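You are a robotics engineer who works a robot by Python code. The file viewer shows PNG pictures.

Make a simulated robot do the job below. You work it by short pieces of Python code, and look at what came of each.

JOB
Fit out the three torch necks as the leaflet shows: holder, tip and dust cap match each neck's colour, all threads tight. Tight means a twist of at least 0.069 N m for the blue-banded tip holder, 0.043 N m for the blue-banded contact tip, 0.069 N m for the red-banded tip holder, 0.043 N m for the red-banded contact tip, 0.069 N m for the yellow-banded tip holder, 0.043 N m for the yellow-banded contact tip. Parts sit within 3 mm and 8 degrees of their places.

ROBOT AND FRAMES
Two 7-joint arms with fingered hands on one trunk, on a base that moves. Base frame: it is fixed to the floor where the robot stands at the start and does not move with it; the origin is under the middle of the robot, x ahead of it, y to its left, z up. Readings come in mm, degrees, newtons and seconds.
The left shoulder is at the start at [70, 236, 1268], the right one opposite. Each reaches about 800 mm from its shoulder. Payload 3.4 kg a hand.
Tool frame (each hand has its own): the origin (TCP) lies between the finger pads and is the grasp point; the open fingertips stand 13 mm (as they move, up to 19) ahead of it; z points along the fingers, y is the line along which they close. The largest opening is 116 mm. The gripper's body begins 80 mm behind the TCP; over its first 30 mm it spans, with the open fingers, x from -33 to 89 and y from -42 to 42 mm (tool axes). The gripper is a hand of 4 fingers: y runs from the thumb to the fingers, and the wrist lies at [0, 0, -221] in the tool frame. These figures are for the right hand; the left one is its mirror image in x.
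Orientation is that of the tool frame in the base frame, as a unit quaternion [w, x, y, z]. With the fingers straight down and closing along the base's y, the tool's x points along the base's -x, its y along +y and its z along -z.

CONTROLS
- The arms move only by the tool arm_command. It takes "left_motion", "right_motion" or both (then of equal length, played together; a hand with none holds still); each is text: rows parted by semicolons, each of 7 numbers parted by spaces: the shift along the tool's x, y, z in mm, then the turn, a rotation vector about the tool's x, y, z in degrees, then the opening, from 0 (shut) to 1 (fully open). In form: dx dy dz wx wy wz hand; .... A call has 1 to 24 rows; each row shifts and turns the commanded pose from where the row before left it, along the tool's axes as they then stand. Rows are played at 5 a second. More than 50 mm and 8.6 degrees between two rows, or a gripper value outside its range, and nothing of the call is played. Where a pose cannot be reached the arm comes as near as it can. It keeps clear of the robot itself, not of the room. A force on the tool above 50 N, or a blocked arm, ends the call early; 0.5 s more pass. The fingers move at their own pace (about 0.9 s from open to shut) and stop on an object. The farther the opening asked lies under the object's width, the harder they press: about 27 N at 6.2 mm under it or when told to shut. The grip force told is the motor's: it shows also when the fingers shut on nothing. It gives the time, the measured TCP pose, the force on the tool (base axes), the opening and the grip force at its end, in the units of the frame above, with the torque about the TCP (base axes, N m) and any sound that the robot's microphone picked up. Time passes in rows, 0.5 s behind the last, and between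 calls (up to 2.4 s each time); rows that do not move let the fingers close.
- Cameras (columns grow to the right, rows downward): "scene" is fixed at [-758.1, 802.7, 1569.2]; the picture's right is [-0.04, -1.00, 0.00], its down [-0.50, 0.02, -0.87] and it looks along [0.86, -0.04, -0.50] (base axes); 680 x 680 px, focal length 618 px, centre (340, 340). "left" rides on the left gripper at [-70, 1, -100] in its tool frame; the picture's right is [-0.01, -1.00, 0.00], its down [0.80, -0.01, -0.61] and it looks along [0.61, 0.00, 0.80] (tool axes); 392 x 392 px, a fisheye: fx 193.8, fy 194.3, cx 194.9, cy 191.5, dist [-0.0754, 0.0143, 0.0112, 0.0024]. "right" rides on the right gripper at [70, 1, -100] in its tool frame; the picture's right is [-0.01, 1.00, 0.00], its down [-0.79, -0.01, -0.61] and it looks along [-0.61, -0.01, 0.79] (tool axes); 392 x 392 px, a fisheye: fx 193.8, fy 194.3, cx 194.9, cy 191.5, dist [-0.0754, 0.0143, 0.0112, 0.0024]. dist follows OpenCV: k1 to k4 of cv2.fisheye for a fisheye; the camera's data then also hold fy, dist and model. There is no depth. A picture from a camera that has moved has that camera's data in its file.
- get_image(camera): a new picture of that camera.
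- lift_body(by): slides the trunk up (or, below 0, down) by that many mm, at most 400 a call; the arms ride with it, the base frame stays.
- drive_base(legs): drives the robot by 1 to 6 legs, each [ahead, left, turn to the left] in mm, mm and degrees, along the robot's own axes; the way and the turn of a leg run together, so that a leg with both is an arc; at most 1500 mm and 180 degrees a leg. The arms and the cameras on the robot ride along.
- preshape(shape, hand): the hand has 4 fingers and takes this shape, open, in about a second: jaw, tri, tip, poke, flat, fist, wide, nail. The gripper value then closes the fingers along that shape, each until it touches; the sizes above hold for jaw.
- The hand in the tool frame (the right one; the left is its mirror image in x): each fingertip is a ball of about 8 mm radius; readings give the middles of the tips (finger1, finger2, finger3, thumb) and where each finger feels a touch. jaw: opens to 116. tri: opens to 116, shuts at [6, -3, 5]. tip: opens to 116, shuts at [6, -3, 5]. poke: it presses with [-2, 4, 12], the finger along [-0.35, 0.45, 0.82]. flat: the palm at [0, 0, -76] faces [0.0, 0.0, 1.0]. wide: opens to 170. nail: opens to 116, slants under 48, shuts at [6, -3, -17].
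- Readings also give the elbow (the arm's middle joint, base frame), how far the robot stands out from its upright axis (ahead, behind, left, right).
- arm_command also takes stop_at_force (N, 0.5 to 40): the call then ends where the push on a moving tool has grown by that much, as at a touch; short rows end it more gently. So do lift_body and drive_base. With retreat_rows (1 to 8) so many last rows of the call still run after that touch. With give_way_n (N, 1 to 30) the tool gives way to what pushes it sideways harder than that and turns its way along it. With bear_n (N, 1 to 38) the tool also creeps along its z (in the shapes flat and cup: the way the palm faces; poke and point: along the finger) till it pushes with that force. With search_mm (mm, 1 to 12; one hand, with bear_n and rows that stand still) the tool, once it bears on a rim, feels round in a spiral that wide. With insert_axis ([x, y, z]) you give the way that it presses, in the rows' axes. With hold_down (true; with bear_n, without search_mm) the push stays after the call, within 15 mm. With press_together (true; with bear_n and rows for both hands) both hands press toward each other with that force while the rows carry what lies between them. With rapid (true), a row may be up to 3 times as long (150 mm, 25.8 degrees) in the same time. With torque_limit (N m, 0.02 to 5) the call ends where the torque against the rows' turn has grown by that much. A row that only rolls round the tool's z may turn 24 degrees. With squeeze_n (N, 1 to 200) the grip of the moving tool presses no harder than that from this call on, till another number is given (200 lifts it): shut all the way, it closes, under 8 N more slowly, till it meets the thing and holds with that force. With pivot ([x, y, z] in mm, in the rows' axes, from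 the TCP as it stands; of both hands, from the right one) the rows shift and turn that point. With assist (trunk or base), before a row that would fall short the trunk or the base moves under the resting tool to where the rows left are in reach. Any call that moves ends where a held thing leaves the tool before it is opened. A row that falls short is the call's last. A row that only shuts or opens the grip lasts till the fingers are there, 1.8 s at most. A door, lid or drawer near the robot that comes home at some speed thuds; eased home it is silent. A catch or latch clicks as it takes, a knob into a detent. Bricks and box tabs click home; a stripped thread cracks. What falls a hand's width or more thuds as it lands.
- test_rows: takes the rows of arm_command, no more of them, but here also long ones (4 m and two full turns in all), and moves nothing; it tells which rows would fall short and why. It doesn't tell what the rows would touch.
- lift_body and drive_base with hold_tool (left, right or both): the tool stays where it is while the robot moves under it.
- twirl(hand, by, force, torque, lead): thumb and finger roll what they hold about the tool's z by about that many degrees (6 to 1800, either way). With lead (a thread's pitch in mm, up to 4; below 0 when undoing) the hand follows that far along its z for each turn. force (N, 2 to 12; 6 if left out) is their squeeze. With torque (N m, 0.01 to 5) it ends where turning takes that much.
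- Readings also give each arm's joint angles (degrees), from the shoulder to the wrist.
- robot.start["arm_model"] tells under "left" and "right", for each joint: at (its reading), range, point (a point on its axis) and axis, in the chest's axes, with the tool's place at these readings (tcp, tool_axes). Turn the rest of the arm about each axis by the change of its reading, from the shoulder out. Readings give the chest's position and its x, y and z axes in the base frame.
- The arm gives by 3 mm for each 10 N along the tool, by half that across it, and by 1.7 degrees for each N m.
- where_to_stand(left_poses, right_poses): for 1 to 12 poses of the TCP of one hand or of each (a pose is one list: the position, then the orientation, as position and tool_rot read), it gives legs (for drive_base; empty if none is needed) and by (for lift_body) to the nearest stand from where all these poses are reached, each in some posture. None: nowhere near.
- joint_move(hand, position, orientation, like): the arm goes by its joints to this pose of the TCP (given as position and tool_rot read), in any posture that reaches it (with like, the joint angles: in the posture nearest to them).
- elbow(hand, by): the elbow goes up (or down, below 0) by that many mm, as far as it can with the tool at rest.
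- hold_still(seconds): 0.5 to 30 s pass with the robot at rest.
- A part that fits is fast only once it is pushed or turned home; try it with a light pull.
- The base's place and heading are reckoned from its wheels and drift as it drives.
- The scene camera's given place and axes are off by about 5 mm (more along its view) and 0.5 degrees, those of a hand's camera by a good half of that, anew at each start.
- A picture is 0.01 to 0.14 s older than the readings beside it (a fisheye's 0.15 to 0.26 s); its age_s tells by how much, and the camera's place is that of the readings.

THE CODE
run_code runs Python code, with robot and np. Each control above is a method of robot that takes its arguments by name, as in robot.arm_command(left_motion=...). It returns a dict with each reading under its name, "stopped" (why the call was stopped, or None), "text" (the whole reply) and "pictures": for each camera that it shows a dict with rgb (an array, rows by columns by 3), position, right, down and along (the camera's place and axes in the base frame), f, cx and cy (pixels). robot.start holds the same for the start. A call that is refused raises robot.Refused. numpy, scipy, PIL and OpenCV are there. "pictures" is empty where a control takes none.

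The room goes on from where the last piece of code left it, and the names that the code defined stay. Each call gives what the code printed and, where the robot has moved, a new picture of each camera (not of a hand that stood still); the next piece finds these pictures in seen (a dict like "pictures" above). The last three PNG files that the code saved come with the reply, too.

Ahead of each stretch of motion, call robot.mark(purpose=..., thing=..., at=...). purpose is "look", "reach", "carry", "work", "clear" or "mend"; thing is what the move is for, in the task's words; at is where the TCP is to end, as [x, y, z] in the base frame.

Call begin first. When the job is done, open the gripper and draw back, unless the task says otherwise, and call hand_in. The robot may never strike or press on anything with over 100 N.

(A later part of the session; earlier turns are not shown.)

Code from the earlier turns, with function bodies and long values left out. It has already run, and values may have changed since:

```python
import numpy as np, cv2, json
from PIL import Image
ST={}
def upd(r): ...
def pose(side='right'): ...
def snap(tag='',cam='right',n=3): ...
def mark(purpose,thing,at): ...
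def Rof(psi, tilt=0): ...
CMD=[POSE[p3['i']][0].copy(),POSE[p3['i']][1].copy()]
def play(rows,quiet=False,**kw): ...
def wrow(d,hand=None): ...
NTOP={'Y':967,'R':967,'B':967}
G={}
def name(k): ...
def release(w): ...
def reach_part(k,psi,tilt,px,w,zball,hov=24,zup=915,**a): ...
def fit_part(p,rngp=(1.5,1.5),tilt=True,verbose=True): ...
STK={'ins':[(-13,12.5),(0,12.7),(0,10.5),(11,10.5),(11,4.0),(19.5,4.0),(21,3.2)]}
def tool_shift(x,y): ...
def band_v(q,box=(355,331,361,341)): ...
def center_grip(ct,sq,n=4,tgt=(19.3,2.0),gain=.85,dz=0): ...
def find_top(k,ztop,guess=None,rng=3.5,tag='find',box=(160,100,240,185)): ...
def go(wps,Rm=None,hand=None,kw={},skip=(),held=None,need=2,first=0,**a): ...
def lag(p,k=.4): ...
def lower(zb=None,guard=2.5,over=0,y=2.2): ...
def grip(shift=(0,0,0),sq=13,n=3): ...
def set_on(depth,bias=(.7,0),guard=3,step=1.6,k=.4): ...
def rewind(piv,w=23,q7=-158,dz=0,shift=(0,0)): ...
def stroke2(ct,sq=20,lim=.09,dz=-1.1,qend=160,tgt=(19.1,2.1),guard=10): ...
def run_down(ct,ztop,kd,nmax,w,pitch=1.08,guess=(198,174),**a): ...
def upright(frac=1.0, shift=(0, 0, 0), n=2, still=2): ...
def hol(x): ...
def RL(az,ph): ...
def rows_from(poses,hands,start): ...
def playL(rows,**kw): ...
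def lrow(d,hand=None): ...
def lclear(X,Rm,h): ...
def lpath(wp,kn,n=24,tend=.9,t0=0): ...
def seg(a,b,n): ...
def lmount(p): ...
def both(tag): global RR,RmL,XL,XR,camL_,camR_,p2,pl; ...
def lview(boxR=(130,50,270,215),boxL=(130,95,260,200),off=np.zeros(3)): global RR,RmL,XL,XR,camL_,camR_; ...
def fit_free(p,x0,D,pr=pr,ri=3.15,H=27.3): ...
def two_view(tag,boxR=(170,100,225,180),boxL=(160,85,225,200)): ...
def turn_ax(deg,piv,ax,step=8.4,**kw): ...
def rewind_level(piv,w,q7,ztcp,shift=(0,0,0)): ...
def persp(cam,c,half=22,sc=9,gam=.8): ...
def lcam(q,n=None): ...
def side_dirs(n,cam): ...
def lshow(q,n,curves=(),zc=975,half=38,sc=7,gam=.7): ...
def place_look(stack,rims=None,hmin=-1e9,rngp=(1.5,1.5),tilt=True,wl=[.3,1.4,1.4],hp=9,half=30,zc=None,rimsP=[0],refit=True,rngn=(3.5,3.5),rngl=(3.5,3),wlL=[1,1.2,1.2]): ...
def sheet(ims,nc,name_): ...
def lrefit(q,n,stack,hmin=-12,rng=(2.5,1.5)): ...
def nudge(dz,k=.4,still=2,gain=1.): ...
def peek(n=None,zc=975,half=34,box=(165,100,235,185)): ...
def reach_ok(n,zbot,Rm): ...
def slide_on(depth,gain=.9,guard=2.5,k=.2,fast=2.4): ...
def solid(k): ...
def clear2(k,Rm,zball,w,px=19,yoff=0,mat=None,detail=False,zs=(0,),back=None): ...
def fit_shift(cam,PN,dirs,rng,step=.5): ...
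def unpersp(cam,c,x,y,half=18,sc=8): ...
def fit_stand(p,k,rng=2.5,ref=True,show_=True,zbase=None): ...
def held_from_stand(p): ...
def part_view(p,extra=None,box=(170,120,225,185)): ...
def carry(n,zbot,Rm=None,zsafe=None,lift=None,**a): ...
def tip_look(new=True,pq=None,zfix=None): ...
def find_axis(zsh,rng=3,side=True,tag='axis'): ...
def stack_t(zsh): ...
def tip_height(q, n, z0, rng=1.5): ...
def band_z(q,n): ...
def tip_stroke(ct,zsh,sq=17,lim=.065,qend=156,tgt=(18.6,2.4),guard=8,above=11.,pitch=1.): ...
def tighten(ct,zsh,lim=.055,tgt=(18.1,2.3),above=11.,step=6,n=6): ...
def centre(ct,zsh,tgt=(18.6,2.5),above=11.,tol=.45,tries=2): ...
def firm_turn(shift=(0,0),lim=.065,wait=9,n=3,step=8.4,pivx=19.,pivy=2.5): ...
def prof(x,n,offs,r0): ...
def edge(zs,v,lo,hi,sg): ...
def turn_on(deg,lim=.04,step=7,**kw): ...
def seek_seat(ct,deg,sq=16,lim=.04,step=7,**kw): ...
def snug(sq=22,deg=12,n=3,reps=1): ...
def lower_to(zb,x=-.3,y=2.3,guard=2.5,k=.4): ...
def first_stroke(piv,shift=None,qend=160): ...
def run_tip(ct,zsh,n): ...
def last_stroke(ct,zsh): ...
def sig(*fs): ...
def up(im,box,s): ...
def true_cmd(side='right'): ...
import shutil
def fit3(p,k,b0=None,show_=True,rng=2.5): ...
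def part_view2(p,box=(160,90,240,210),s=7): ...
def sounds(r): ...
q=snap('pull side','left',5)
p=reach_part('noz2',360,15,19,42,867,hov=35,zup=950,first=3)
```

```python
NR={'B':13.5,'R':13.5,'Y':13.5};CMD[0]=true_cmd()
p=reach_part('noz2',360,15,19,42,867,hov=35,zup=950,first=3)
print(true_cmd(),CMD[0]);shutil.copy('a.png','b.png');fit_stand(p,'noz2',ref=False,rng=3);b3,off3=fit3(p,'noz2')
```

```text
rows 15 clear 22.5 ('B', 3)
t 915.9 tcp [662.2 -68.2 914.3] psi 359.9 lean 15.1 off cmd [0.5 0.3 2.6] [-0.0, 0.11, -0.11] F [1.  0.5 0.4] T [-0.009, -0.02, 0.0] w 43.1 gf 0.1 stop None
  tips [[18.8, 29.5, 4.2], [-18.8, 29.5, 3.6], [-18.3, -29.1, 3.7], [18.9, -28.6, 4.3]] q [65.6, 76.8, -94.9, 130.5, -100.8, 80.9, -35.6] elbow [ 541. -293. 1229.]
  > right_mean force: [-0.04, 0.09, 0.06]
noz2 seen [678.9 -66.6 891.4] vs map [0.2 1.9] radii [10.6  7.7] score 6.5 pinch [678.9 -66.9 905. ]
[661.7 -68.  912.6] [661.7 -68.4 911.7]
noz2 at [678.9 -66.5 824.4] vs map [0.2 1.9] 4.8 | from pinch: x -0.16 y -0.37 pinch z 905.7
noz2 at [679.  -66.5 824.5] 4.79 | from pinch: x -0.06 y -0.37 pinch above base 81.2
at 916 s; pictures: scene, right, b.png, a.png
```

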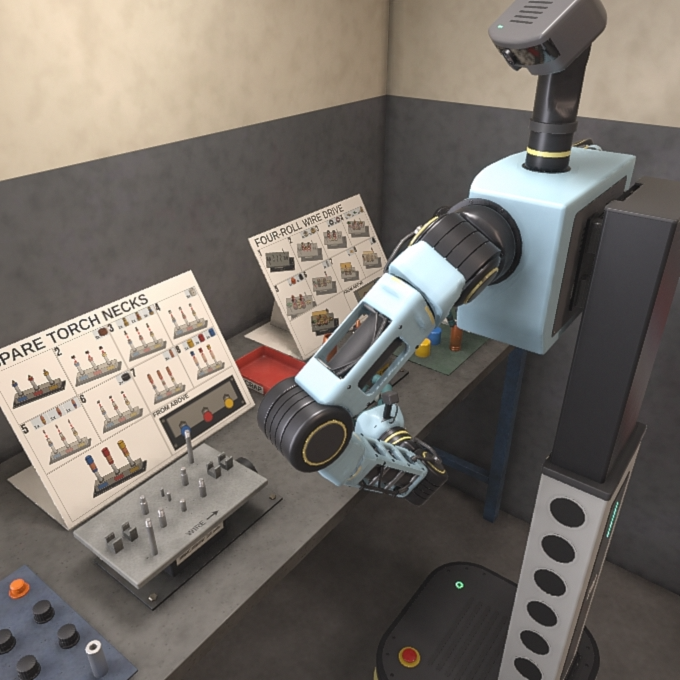

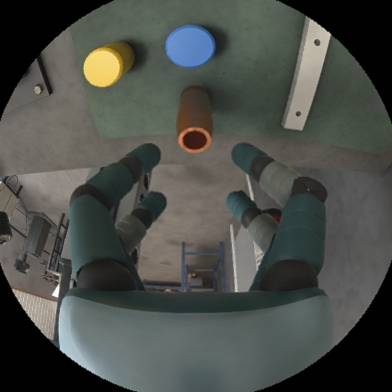

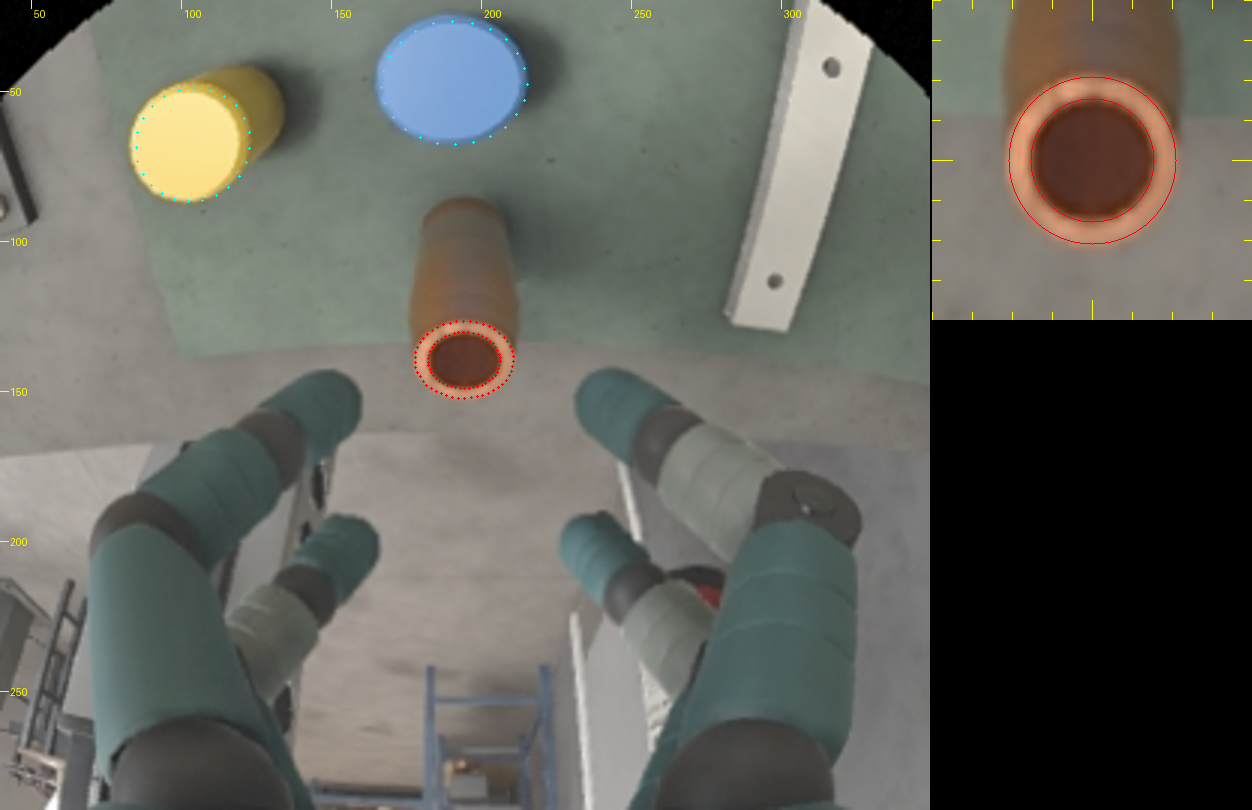

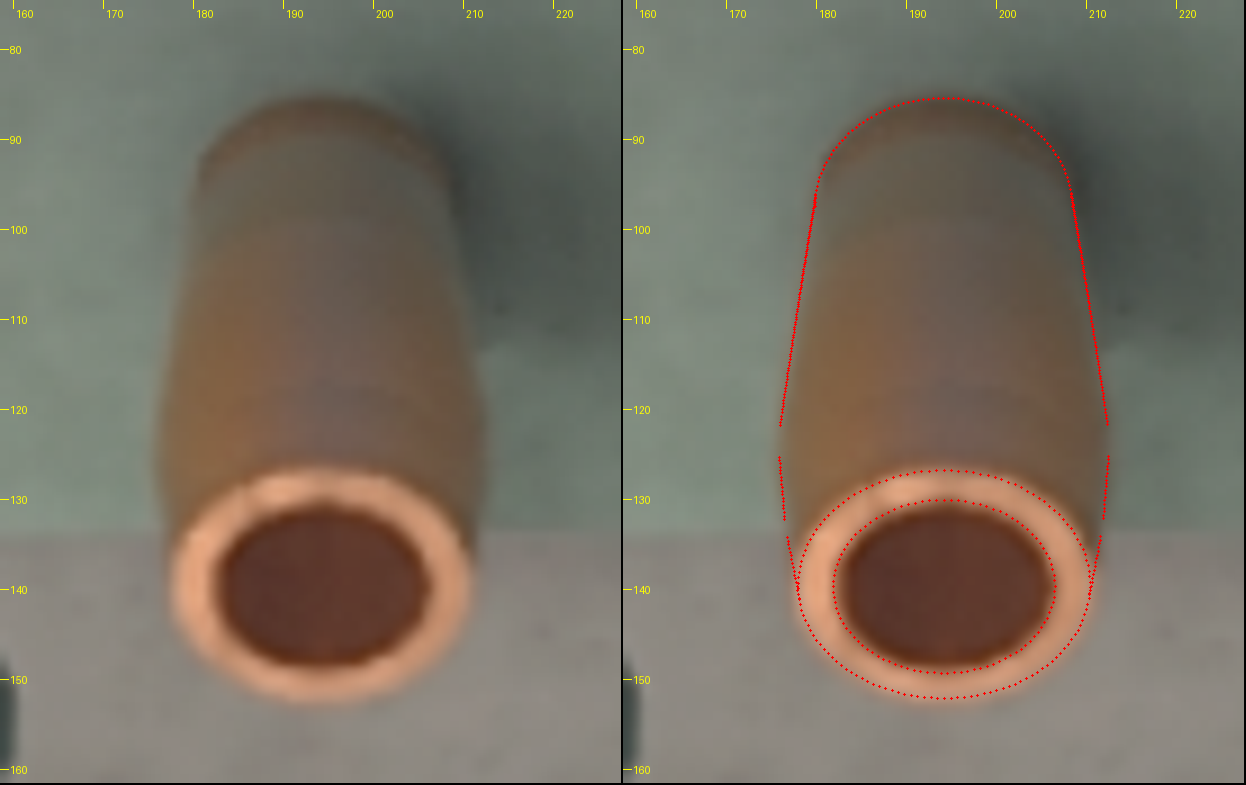

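```python
def take_nozzle(k):
    CMD[0]=true_cmd();G['b'],G['off']=b3,off3
    lower_to(867,x=-.3,y=1.2)
    if ST['stopped']: return
    p=snap('at '+k);fit_stand(p,k,ref=False,rng=3,show_=False);b,off=fit3(p,k);G['b']=b
    s=off-[-.3,1.3]
    if np.abs(s).max()>2.2: print('off');return
    s=np.where(np.abs(s)>.5,s*.9,0)
    p=grip(tool_shift(*s),sq=12,n=4);G['p']=p
    b,off=fit3(p,k);G['b']=b;held_from_stand(p);fit_part(p,tilt=True);sheet(part_view2(p),2,'a.png')
take_nozzle('noz2')
```

```text
move [  0.3   2.  -37.2] lag [0.2 1.1 2.2]
t 918.1 tcp [662.6 -65.7 876. ] psi 359.9 lean 15.1 off cmd [ 0.5 -0.4 -0.8] [-0.0, 0.11, -0.11] F [-1.3  0.1  0.1] T [-0.025, -0.033, 0.01] w 43.1 gf 0.0 stop None
  tips [[18.8, 29.5, 4.2], [-18.8, 29.5, 3.6], [-18.3, -29.1, 3.7], [18.9, -28.6, 4.3]] q [64.1, 72.9, -99.9, 125.6, -104.8, 75.7, -35.4] elbow [ 555. -287. 1220.]
  > right_mean force: [-0.2, 0.64, -0.12]
noz2 at [680.4 -67.3 824.4] vs map [1.7 1.1] 4.4 | from pinch: x 0.25 y 3.15 pinch z 866.8
noz2 at [679.6 -67.3 823.7] 4.46 | from pinch: x -0.50 y 3.18 pinch above base 43.1
t 920.9 tcp [662.9 -67.9 875.9] psi 359.9 lean 15.1 off cmd [ 0.7 -0.9 -0.9] [-0.0, 0.11, -0.11] F [ 0.1 -0.4 -1. ] T [-0.017, -0.027, 0.04] w 17.2 gf 5.1 stop None
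  tips [[18.9, 22.4, 4.4], [-19.0, 7.1, 3.6], [-18.6, -7.2, 4.0], [19.0, -20.4, 5.5]] q [64.0, 73.2, -99.8, 125.6, -104.8, 75.5, -35.7] elbow [ 553. -288. 1220.]
  > right_mean force: [0.05, 0.02, 0.2]
noz2 at [678.9 -67.8 825.2] 4.64 | from pinch: x -0.31 y 1.09 pinch above base 42.1
in hand: top [12.27, 1.14, -19.65] bot [29.96, 0.99, 44.97] tilt in tool [15.1 -0.1] tilt in world [0.2 0.1] 4.5
at 921 s; pictures: scene, right, a.png
```

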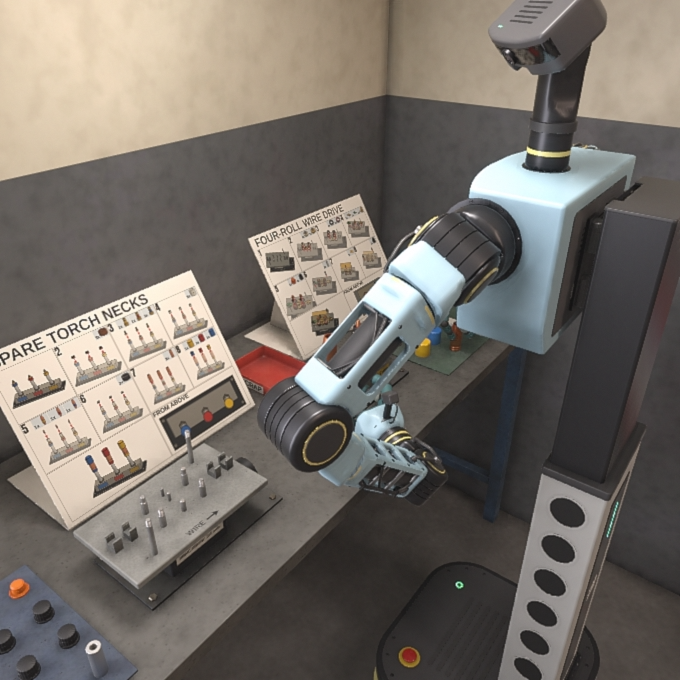

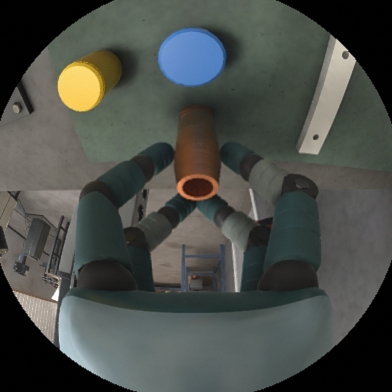

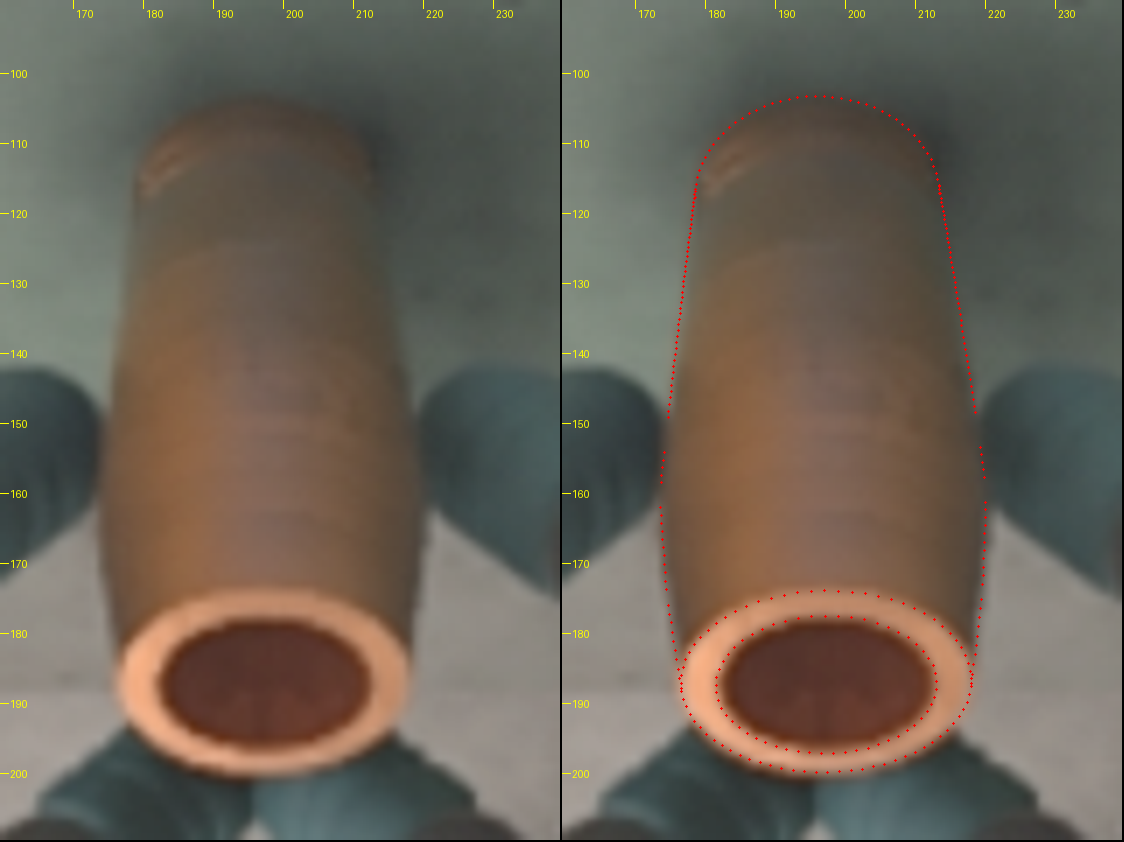

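```python
play([wrow([0,0,0],0)]*3,squeeze_n=12)
p=snap('grip noz2');G['p']=p;b,off=fit3(p,'noz2');G['b']=b;held_from_stand(p);fit_part(p,tilt=True);sheet(part_view2(p),2,'a.png');print(reach_ok('R',1013,Rof(360,15)))
```

```text
t 921.9 tcp [662.8 -67.9 875.5] psi 359.9 lean 15.1 off cmd [ 0.7 -1.  -1.3] [-0.0, 0.11, -0.11] F [ 0.3 -0.3  0.1] T [0.006, -0.008, 0.01] w 15.9 gf 5.5 stop None
  tips [[18.4, 21.0, 3.5], [-19.0, 6.5, 3.9], [-19.2, -6.0, 3.6], [18.6, -19.0, 3.2]] q [64.0, 73.2, -99.9, 125.5, -104.8, 75.5, -35.8] elbow [ 553. -288. 1220.]
  > right_mean force: [0.13, -0.02, 0.16]
  > right_touch: [[17.3, 14.6, 3.5], -, -, [17.7, -13.4, 5.4]]
noz2 at [678.5 -67.5 825.1] 4.63 | from pinch: x -0.64 y 0.86 pinch above base 41.9
in hand: top [11.86, 0.91, -19.8] bot [29.77, 0.78, 44.76] tilt in tool [15.3 -0.1] tilt in world [0.4 0.1] 4.4
every row is in reach
at 922 s; pictures: scene, a.png
```

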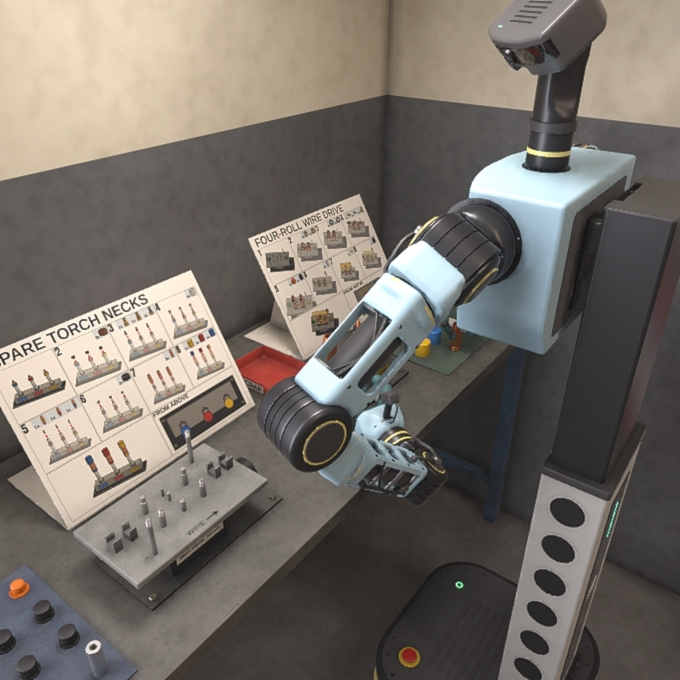

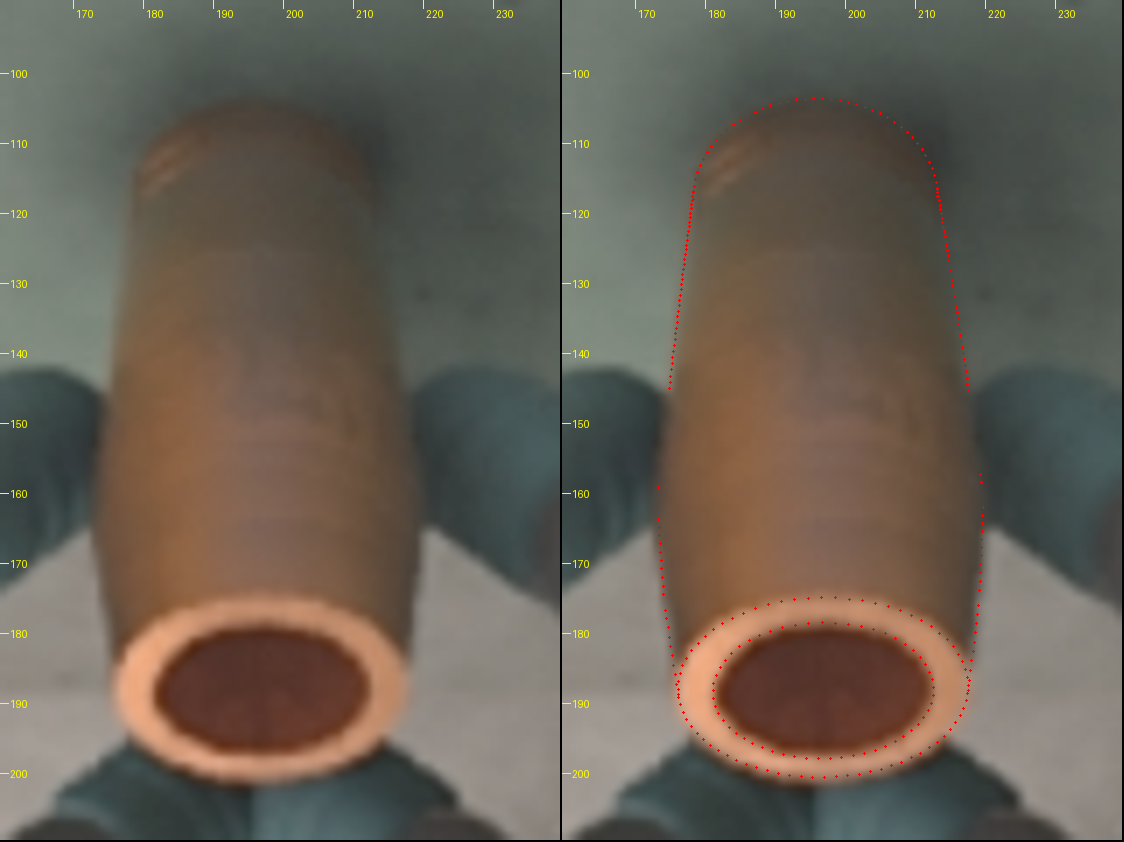

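```python
for i in range(3):
    upd(robot.hold_still(seconds=.7));print(ST['right_gripper_force'],ST['right_grip_width'],ST['right_fingertips'],ST.get('right_touch'))
    if ST['right_gripper_force']>10: break
p=snap('grip noz2');G['p']=p;fit_part(p,tilt=True)
```

```text
5.5 16.0 [[18.4, 21.0, 3.5], [-19.0, 6.5, 3.9], [-19.2, -6.0, 3.6], [18.6, -19.0, 3.2]] [[17.8, 14.4, 4.3], None, None, [18.6, -12.1, 5.3]]
5.7 16.0 [[18.4, 21.0, 3.5], [-19.0, 6.5, 3.9], [-19.2, -6.0, 3.6], [18.6, -19.0, 3.2]] [[18.1, 14.3, 3.9], None, None, [18.4, -13.6, 5.4]]
5.4 16.0 [[18.4, 21.0, 3.5], [-19.0, 6.5, 3.9], [-19.2, -6.0, 3.6], [18.6, -19.0, 3.2]] [[18.2, 13.7, 3.4], None, None, [17.8, -12.8, 5.1]]
in hand: top [11.93, 0.79, -19.8] bot [29.74, 0.69, 44.79] tilt in tool [15.2 -0.1] tilt in world [0.3 0. ] 4.4
at 924 s; pictures: scene
```

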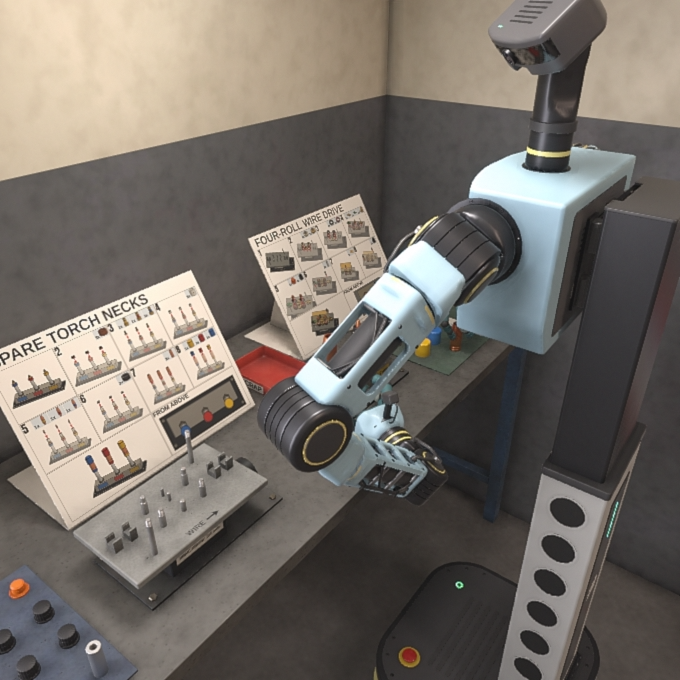

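```python
play([wrow([0,0,0],0)]*3,squeeze_n=14)
if ST['right_gripper_force']<9:
    play([wrow([0,0,0],30/116)],quiet=True);play([wrow([0,0,0],0)]*5,squeeze_n=12)
p=snap('grip noz2');G['p']=p;b,off=fit3(p,'noz2');G['b']=b;held_from_stand(p);fit_part(p,tilt=True);sheet(part_view2(p),2,'a.png')
```

```text
t 924.7 tcp [662.8 -67.9 875.5] psi 359.9 lean 15.1 off cmd [ 0.7 -1.  -1.3] [-0.0, 0.11, -0.11] F [ 0.8  0.4 -0.5] T [-0.003, -0.028, 0.06] w 16.0 gf 6.0 stop None
  tips [[18.4, 21.0, 3.5], [-19.0, 6.5, 3.9], [-19.2, -6.0, 3.6], [18.6, -19.0, 3.2]] q [64.0, 73.2, -99.9, 125.5, -104.8, 75.5, -35.8] elbow [ 553. -288. 1220.]
  > right_mean force: [0.27, -0.1, 0.18]
  > right_touch: [[18.8, 14.1, 4.1], -, -, [18.1, -12.5, 5.0]]
t 927.9 tcp [662.8 -68.1 875.6] psi 359.9 lean 15.1 off cmd [ 0.6 -1.1 -1.2] [-0.0, 0.11, -0.11] F [-0.6 -0.8 -0.2] T [0.009, 0.02, 0.0] w 15.1 gf 12.0 stop None
  tips [[19.0, 18.9, 5.1], [-18.6, 5.8, 3.9], [-19.6, -6.4, 4.1], [19.4, -18.9, 4.0]] q [64.0, 73.2, -99.9, 125.6, -104.8, 75.5, -35.7] elbow [ 553. -288. 1220.]
  > right_mean force: [0.42, -0.09, 0.04]
  > right_touch: [[18.2, 12.8, 5.7], -, -, [16.8, -13.9, 5.3]]
noz2 at [678.4 -67.3 825.1] 4.66 | from pinch: x -0.72 y 0.47 pinch above base 42.0
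in hand: top [11.84, 0.47, -19.62] bot [29.63, 0.61, 44.97] tilt in tool [15.2  0.1] tilt in world [ 0.3 -0.2] 4.5
at 928 s; pictures: scene, a.png
```

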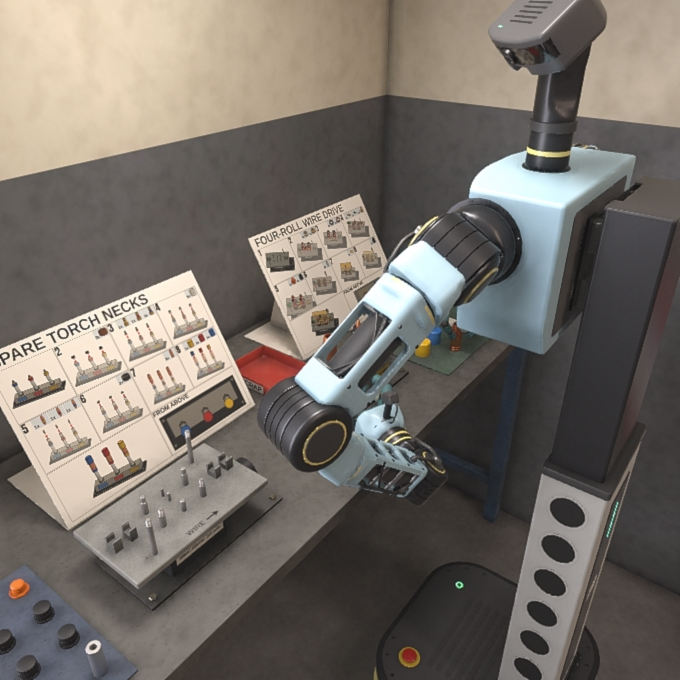

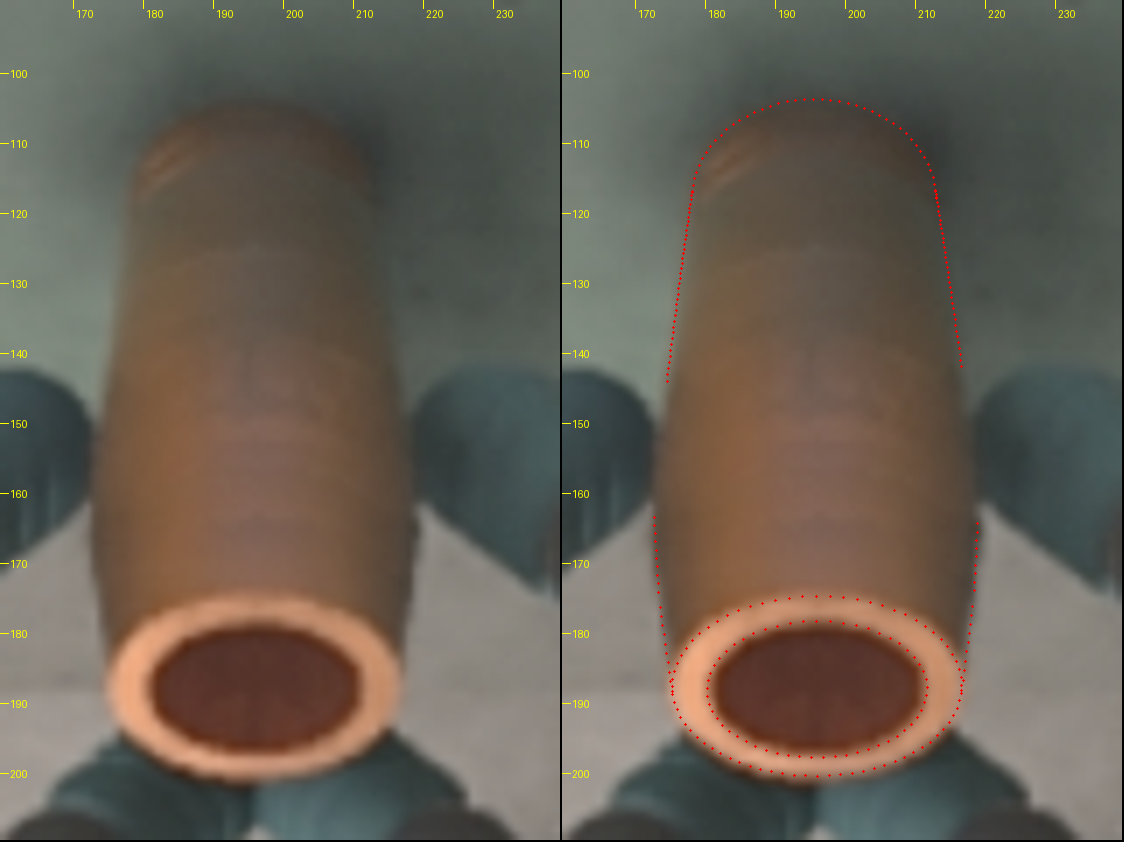

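```python
CMD[0]=true_cmd()
carry('R',1013,Rm=Rof(360,15),lift=895,zsafe=1030)
place_look(STK['blk'],rims=[2,6,8,9],tilt=True,rngp=(1.5,1.5),zc=1005,half=32,hp=40,rngl=(1.5,0));print(true_cmd(),CMD[0])
```

```text
rows 14 clear 0.4 ('R', 13)
t 932.1 tcp [ 731.9  238.  1064.7] psi 359.9 lean 15.2 off cmd [0.7 0.9 0.6] [-0.1, 0.16, -0.1] F [-0.3  0.5 -0.7] T [0.014, -0.001, -0.03] w 15.2 gf 12.3 stop None
  tips [[18.7, 18.2, 3.3], [-18.7, 4.9, 3.9], [-19.0, -4.4, 4.3], [19.1, -18.6, 3.9]] q [87.3, 11.7, -85.7, 97.7, -77.1, 95.0, -3.2] elbow [ 735.  -65. 1256.]
  > right_mean force: [-0.17, -0.14, -0.66]
  > right_touch: [[17.1, 12.7, 4.7], -, -, [17.2, -12.4, 3.4]]
left refit 0.07 -0.45 -0.04
in hand: top [10.32, 0.55, -19.62] bot [28.99, 0.14, 44.72] tilt in tool [16.  -0.4] tilt in world [1.  0.2] 4.6
right: neck vs map [ 0.2 -0.5] 4.1 err x 0.18 (corr 0.37) y 2.84 | left: err -0.14 (right says -1.94) dz -0.51 score 4.9 | bottom z 1013.3 | joint err [ 1.8 -2.6] tool 1.8 2.61
[ 730.7  237.8 1063.8] [ 731.2  237.1 1064.1]
at 932 s; pictures: scene, right, a.png
```

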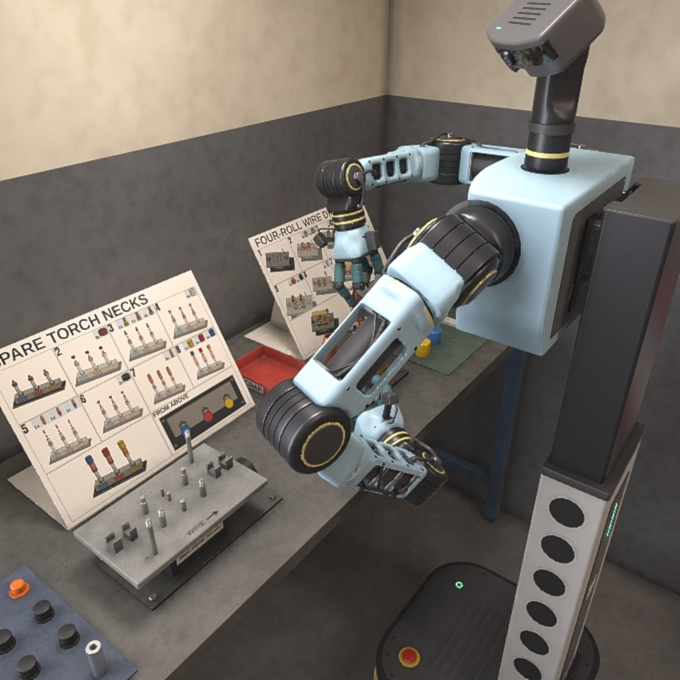

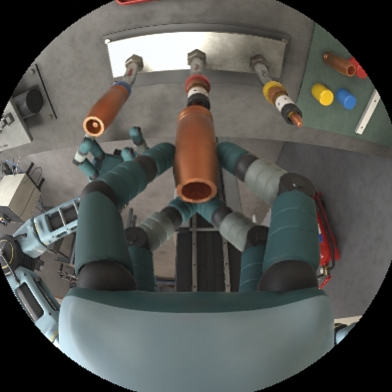

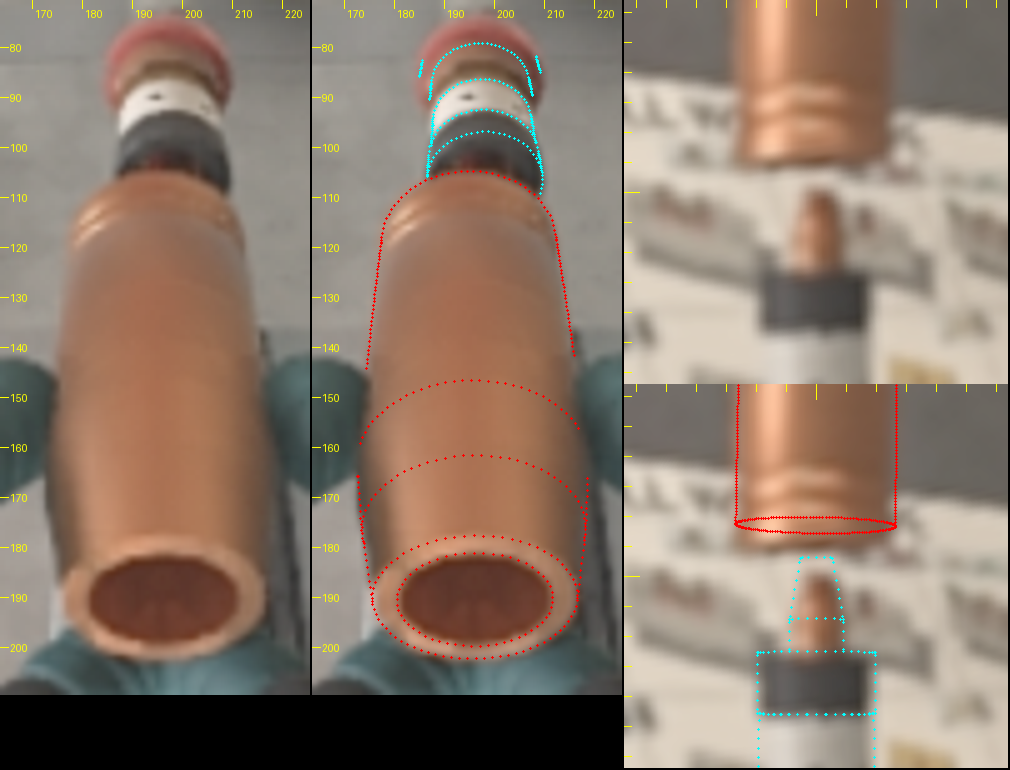

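```python
G['err']=tool_shift(1.6,2.6)
nudge(13.5);print(ST['stopped'],pose()[0],ST['right_gripper_force'],ST['right_touch'])
place_look(STK['blk'],rims=[2,6,8],tilt=True,rngp=(1,1),zc=995,half=32,hp=40,rngl=(1.5,0))
```

```text
lag [0.7 2.  0.4]
None [ 732.7  235.2 1049.1] 12.0 [[17.6, 12.0, 4.9], None, None, [17.1, -13.0, 3.8]]
left refit 0.07 0.3 -0.06
in hand: top [10.28, 0.57, -19.62] bot [28.92, 0.17, 44.73] tilt in tool [15.9 -0.3] tilt in world [0.9 0.2] 4.5
right: neck vs map [-0.3 -0.2] 4.5 err x -0.66 (corr -0.84) y -0.24 | left: err 0.81 (right says -0.28) dz 0.50 score 5.2 | bottom z 999.6 | joint err [0.2 0.4] tool 0.19 -0.41
at 933 s; pictures: scene, right, a.png
```

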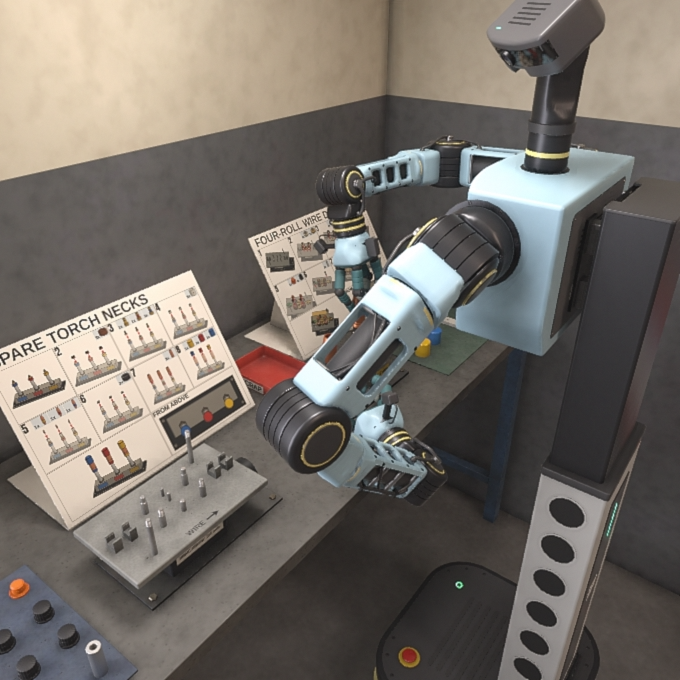

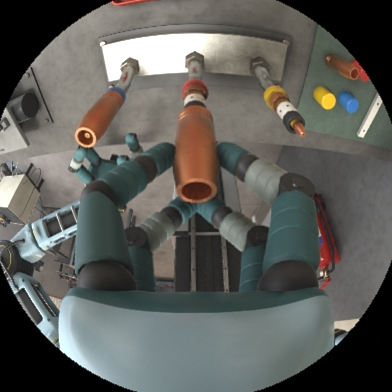

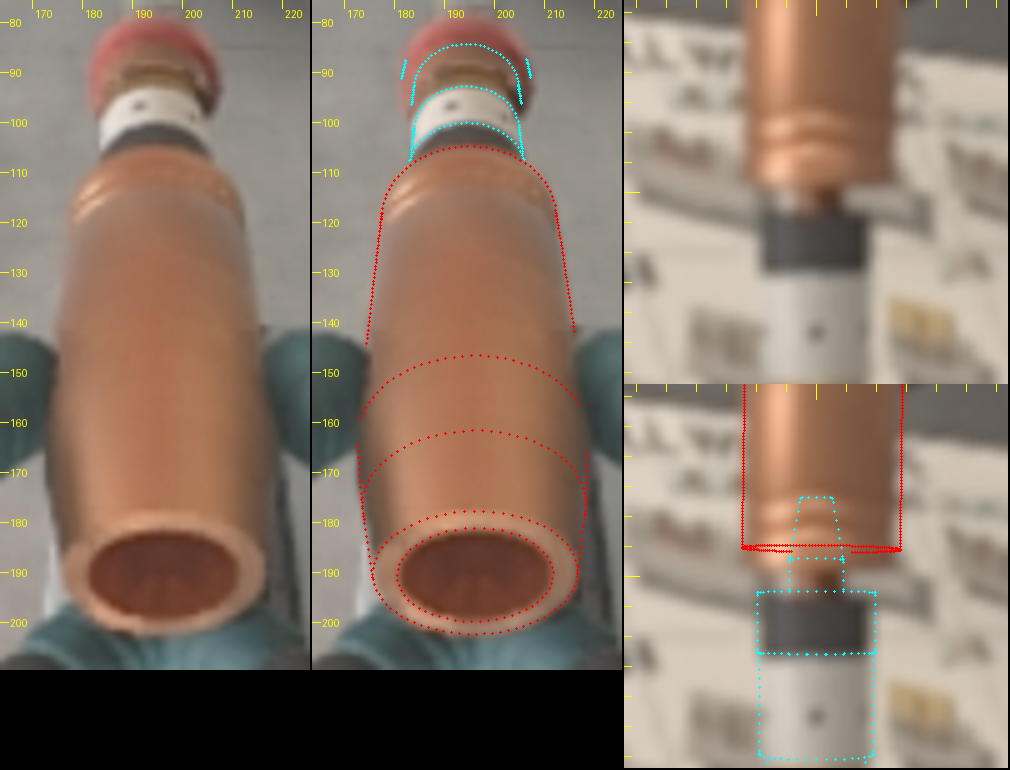

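```python
G['err']=np.array([.8,.35,0])
r=slide_on(51,guard=4,fast=2.6);print(sounds(r));p,q=peek(zc=975,half=45,box=(160,70,240,210))
```

```text
lag [-1.1 -0.2 -1. ]
  (cmd was [733.2 236.6 999.1] )
t 938.4 tcp [ 733.1  235.7 1007.5] psi 359.9 lean 15.3 off cmd [0. 0. 0.] [-0.06, 0.27, -0.1] F [-0.5  0.2 -4.1] T [-0.033, 0.103, 0.01] w 15.1 gf 12.2 stop stopped in row 23 (right hand): the force on the tool changed by as much as was asked; the commanded pose now lies on the row's line, as far along as the tool got
  tips [[18.7, 18.2, 3.3], [-18.7, 4.9, 3.9], [-19.0, -4.4, 4.3], [19.2, -18.6, 3.8]] q [82.3, 12.1, -90.6, 97.0, -82.7, 90.1, -5.3] elbow [ 732.  -64. 1233.]
  > right_touch: [[16.1, 13.5, 4.2], -, -, [17.8, -13.2, 4.3]]
  > stopped in row 23 (right hand): the force on the tool changed by as much as was asked; the commanded pose now lies on the row's line, as far along as the tool got
bottom [749.3 235.4 956.7]
[]
at 938 s; pictures: scene, right, a.png
```

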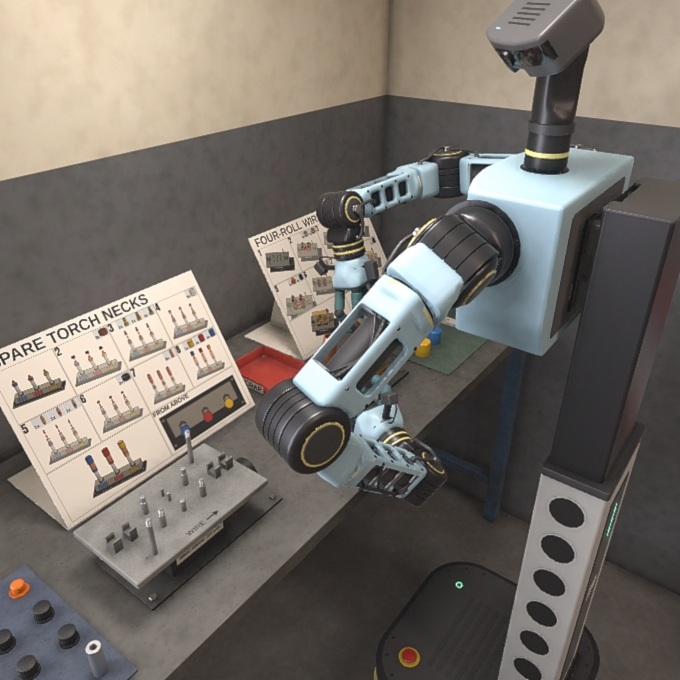

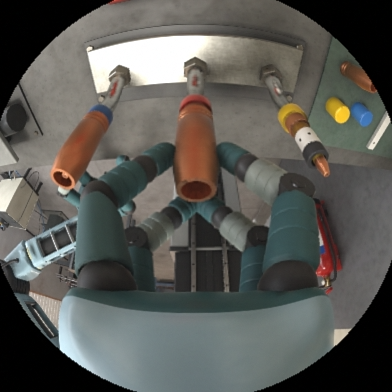

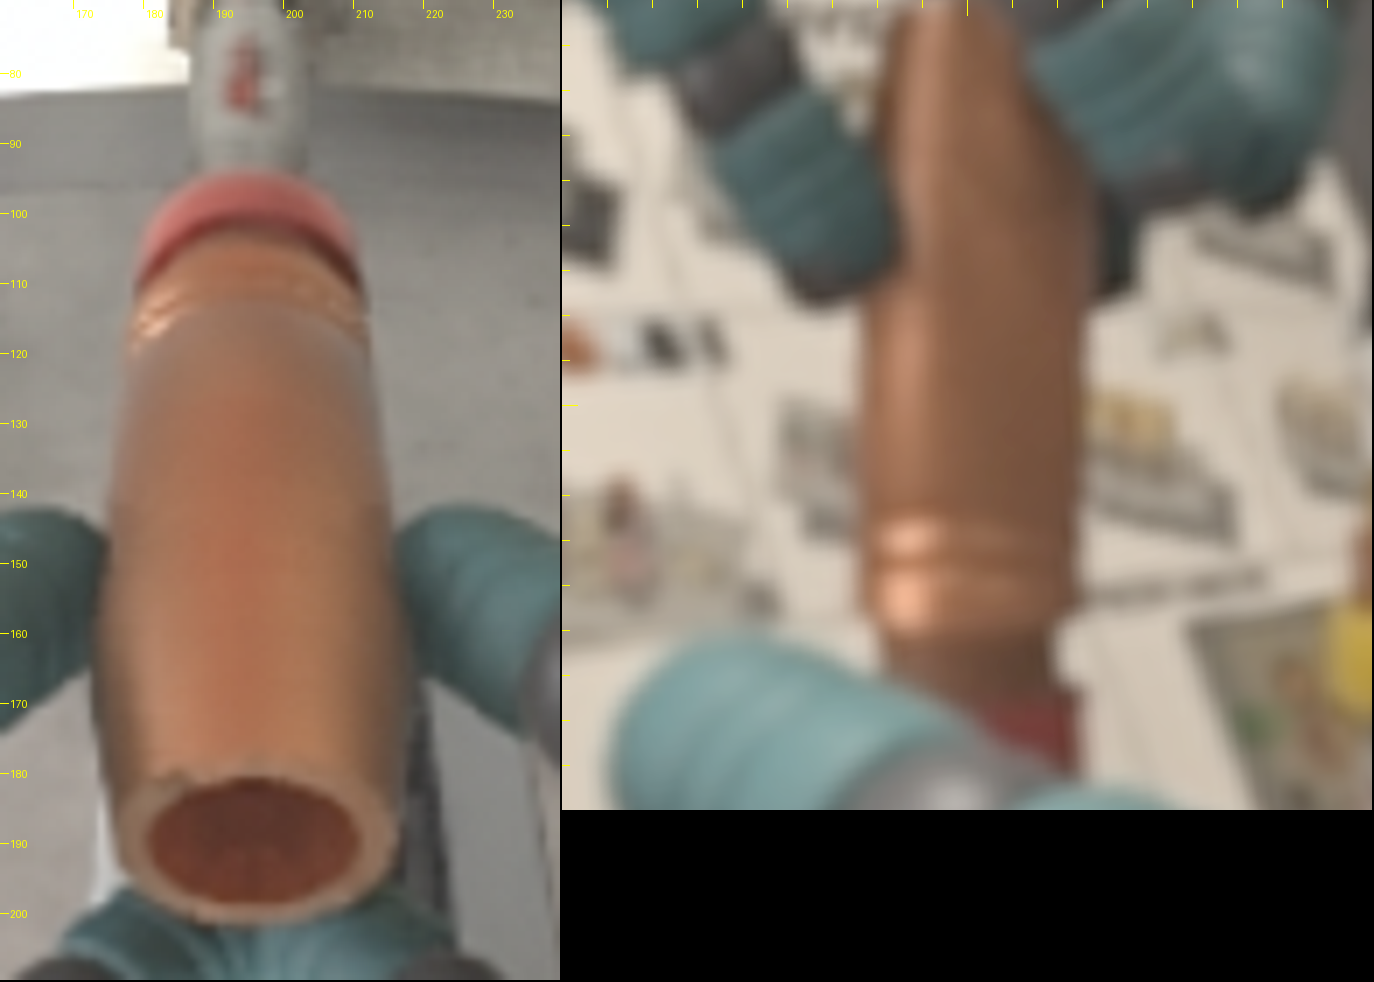

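```python
CMD[0]=true_cmd();mark('work',name('noz2'),CMD[0]-[0,0,9])
r=play([wrow([0,0,-1.3])]*13+[wrow([0,0,0])],squeeze_n=25,stop_at_force=23)
print(sounds(r));p,q=peek(zc=975,half=45,box=(160,70,240,210))
```

```text
t 941.5 tcp [733.2 235.3 994. ] psi 359.8 lean 14.6 off cmd [ 0.7 -1.   3.4] [0.0, -0.41, -0.16] F [ 2.8 -0.1 10.4] T [-0.004, -0.184, 0.0] w 16.2 gf 25.1 stop None
  tips [[18.7, 18.2, 3.3], [-18.7, 4.9, 3.9], [-19.0, -4.4, 4.3], [17.9, -16.6, 3.0]] q [81.4, 12.1, -91.7, 96.8, -84.3, 88.8, -5.7] elbow [ 732.  -64. 1227.]
  > right_touch: [[17.0, 13.2, 4.1], -, -, [16.5, -13.7, 3.0]]
  > heard: snap
['heard: snap']
at 942 s; pictures: scene, right, a.png
```

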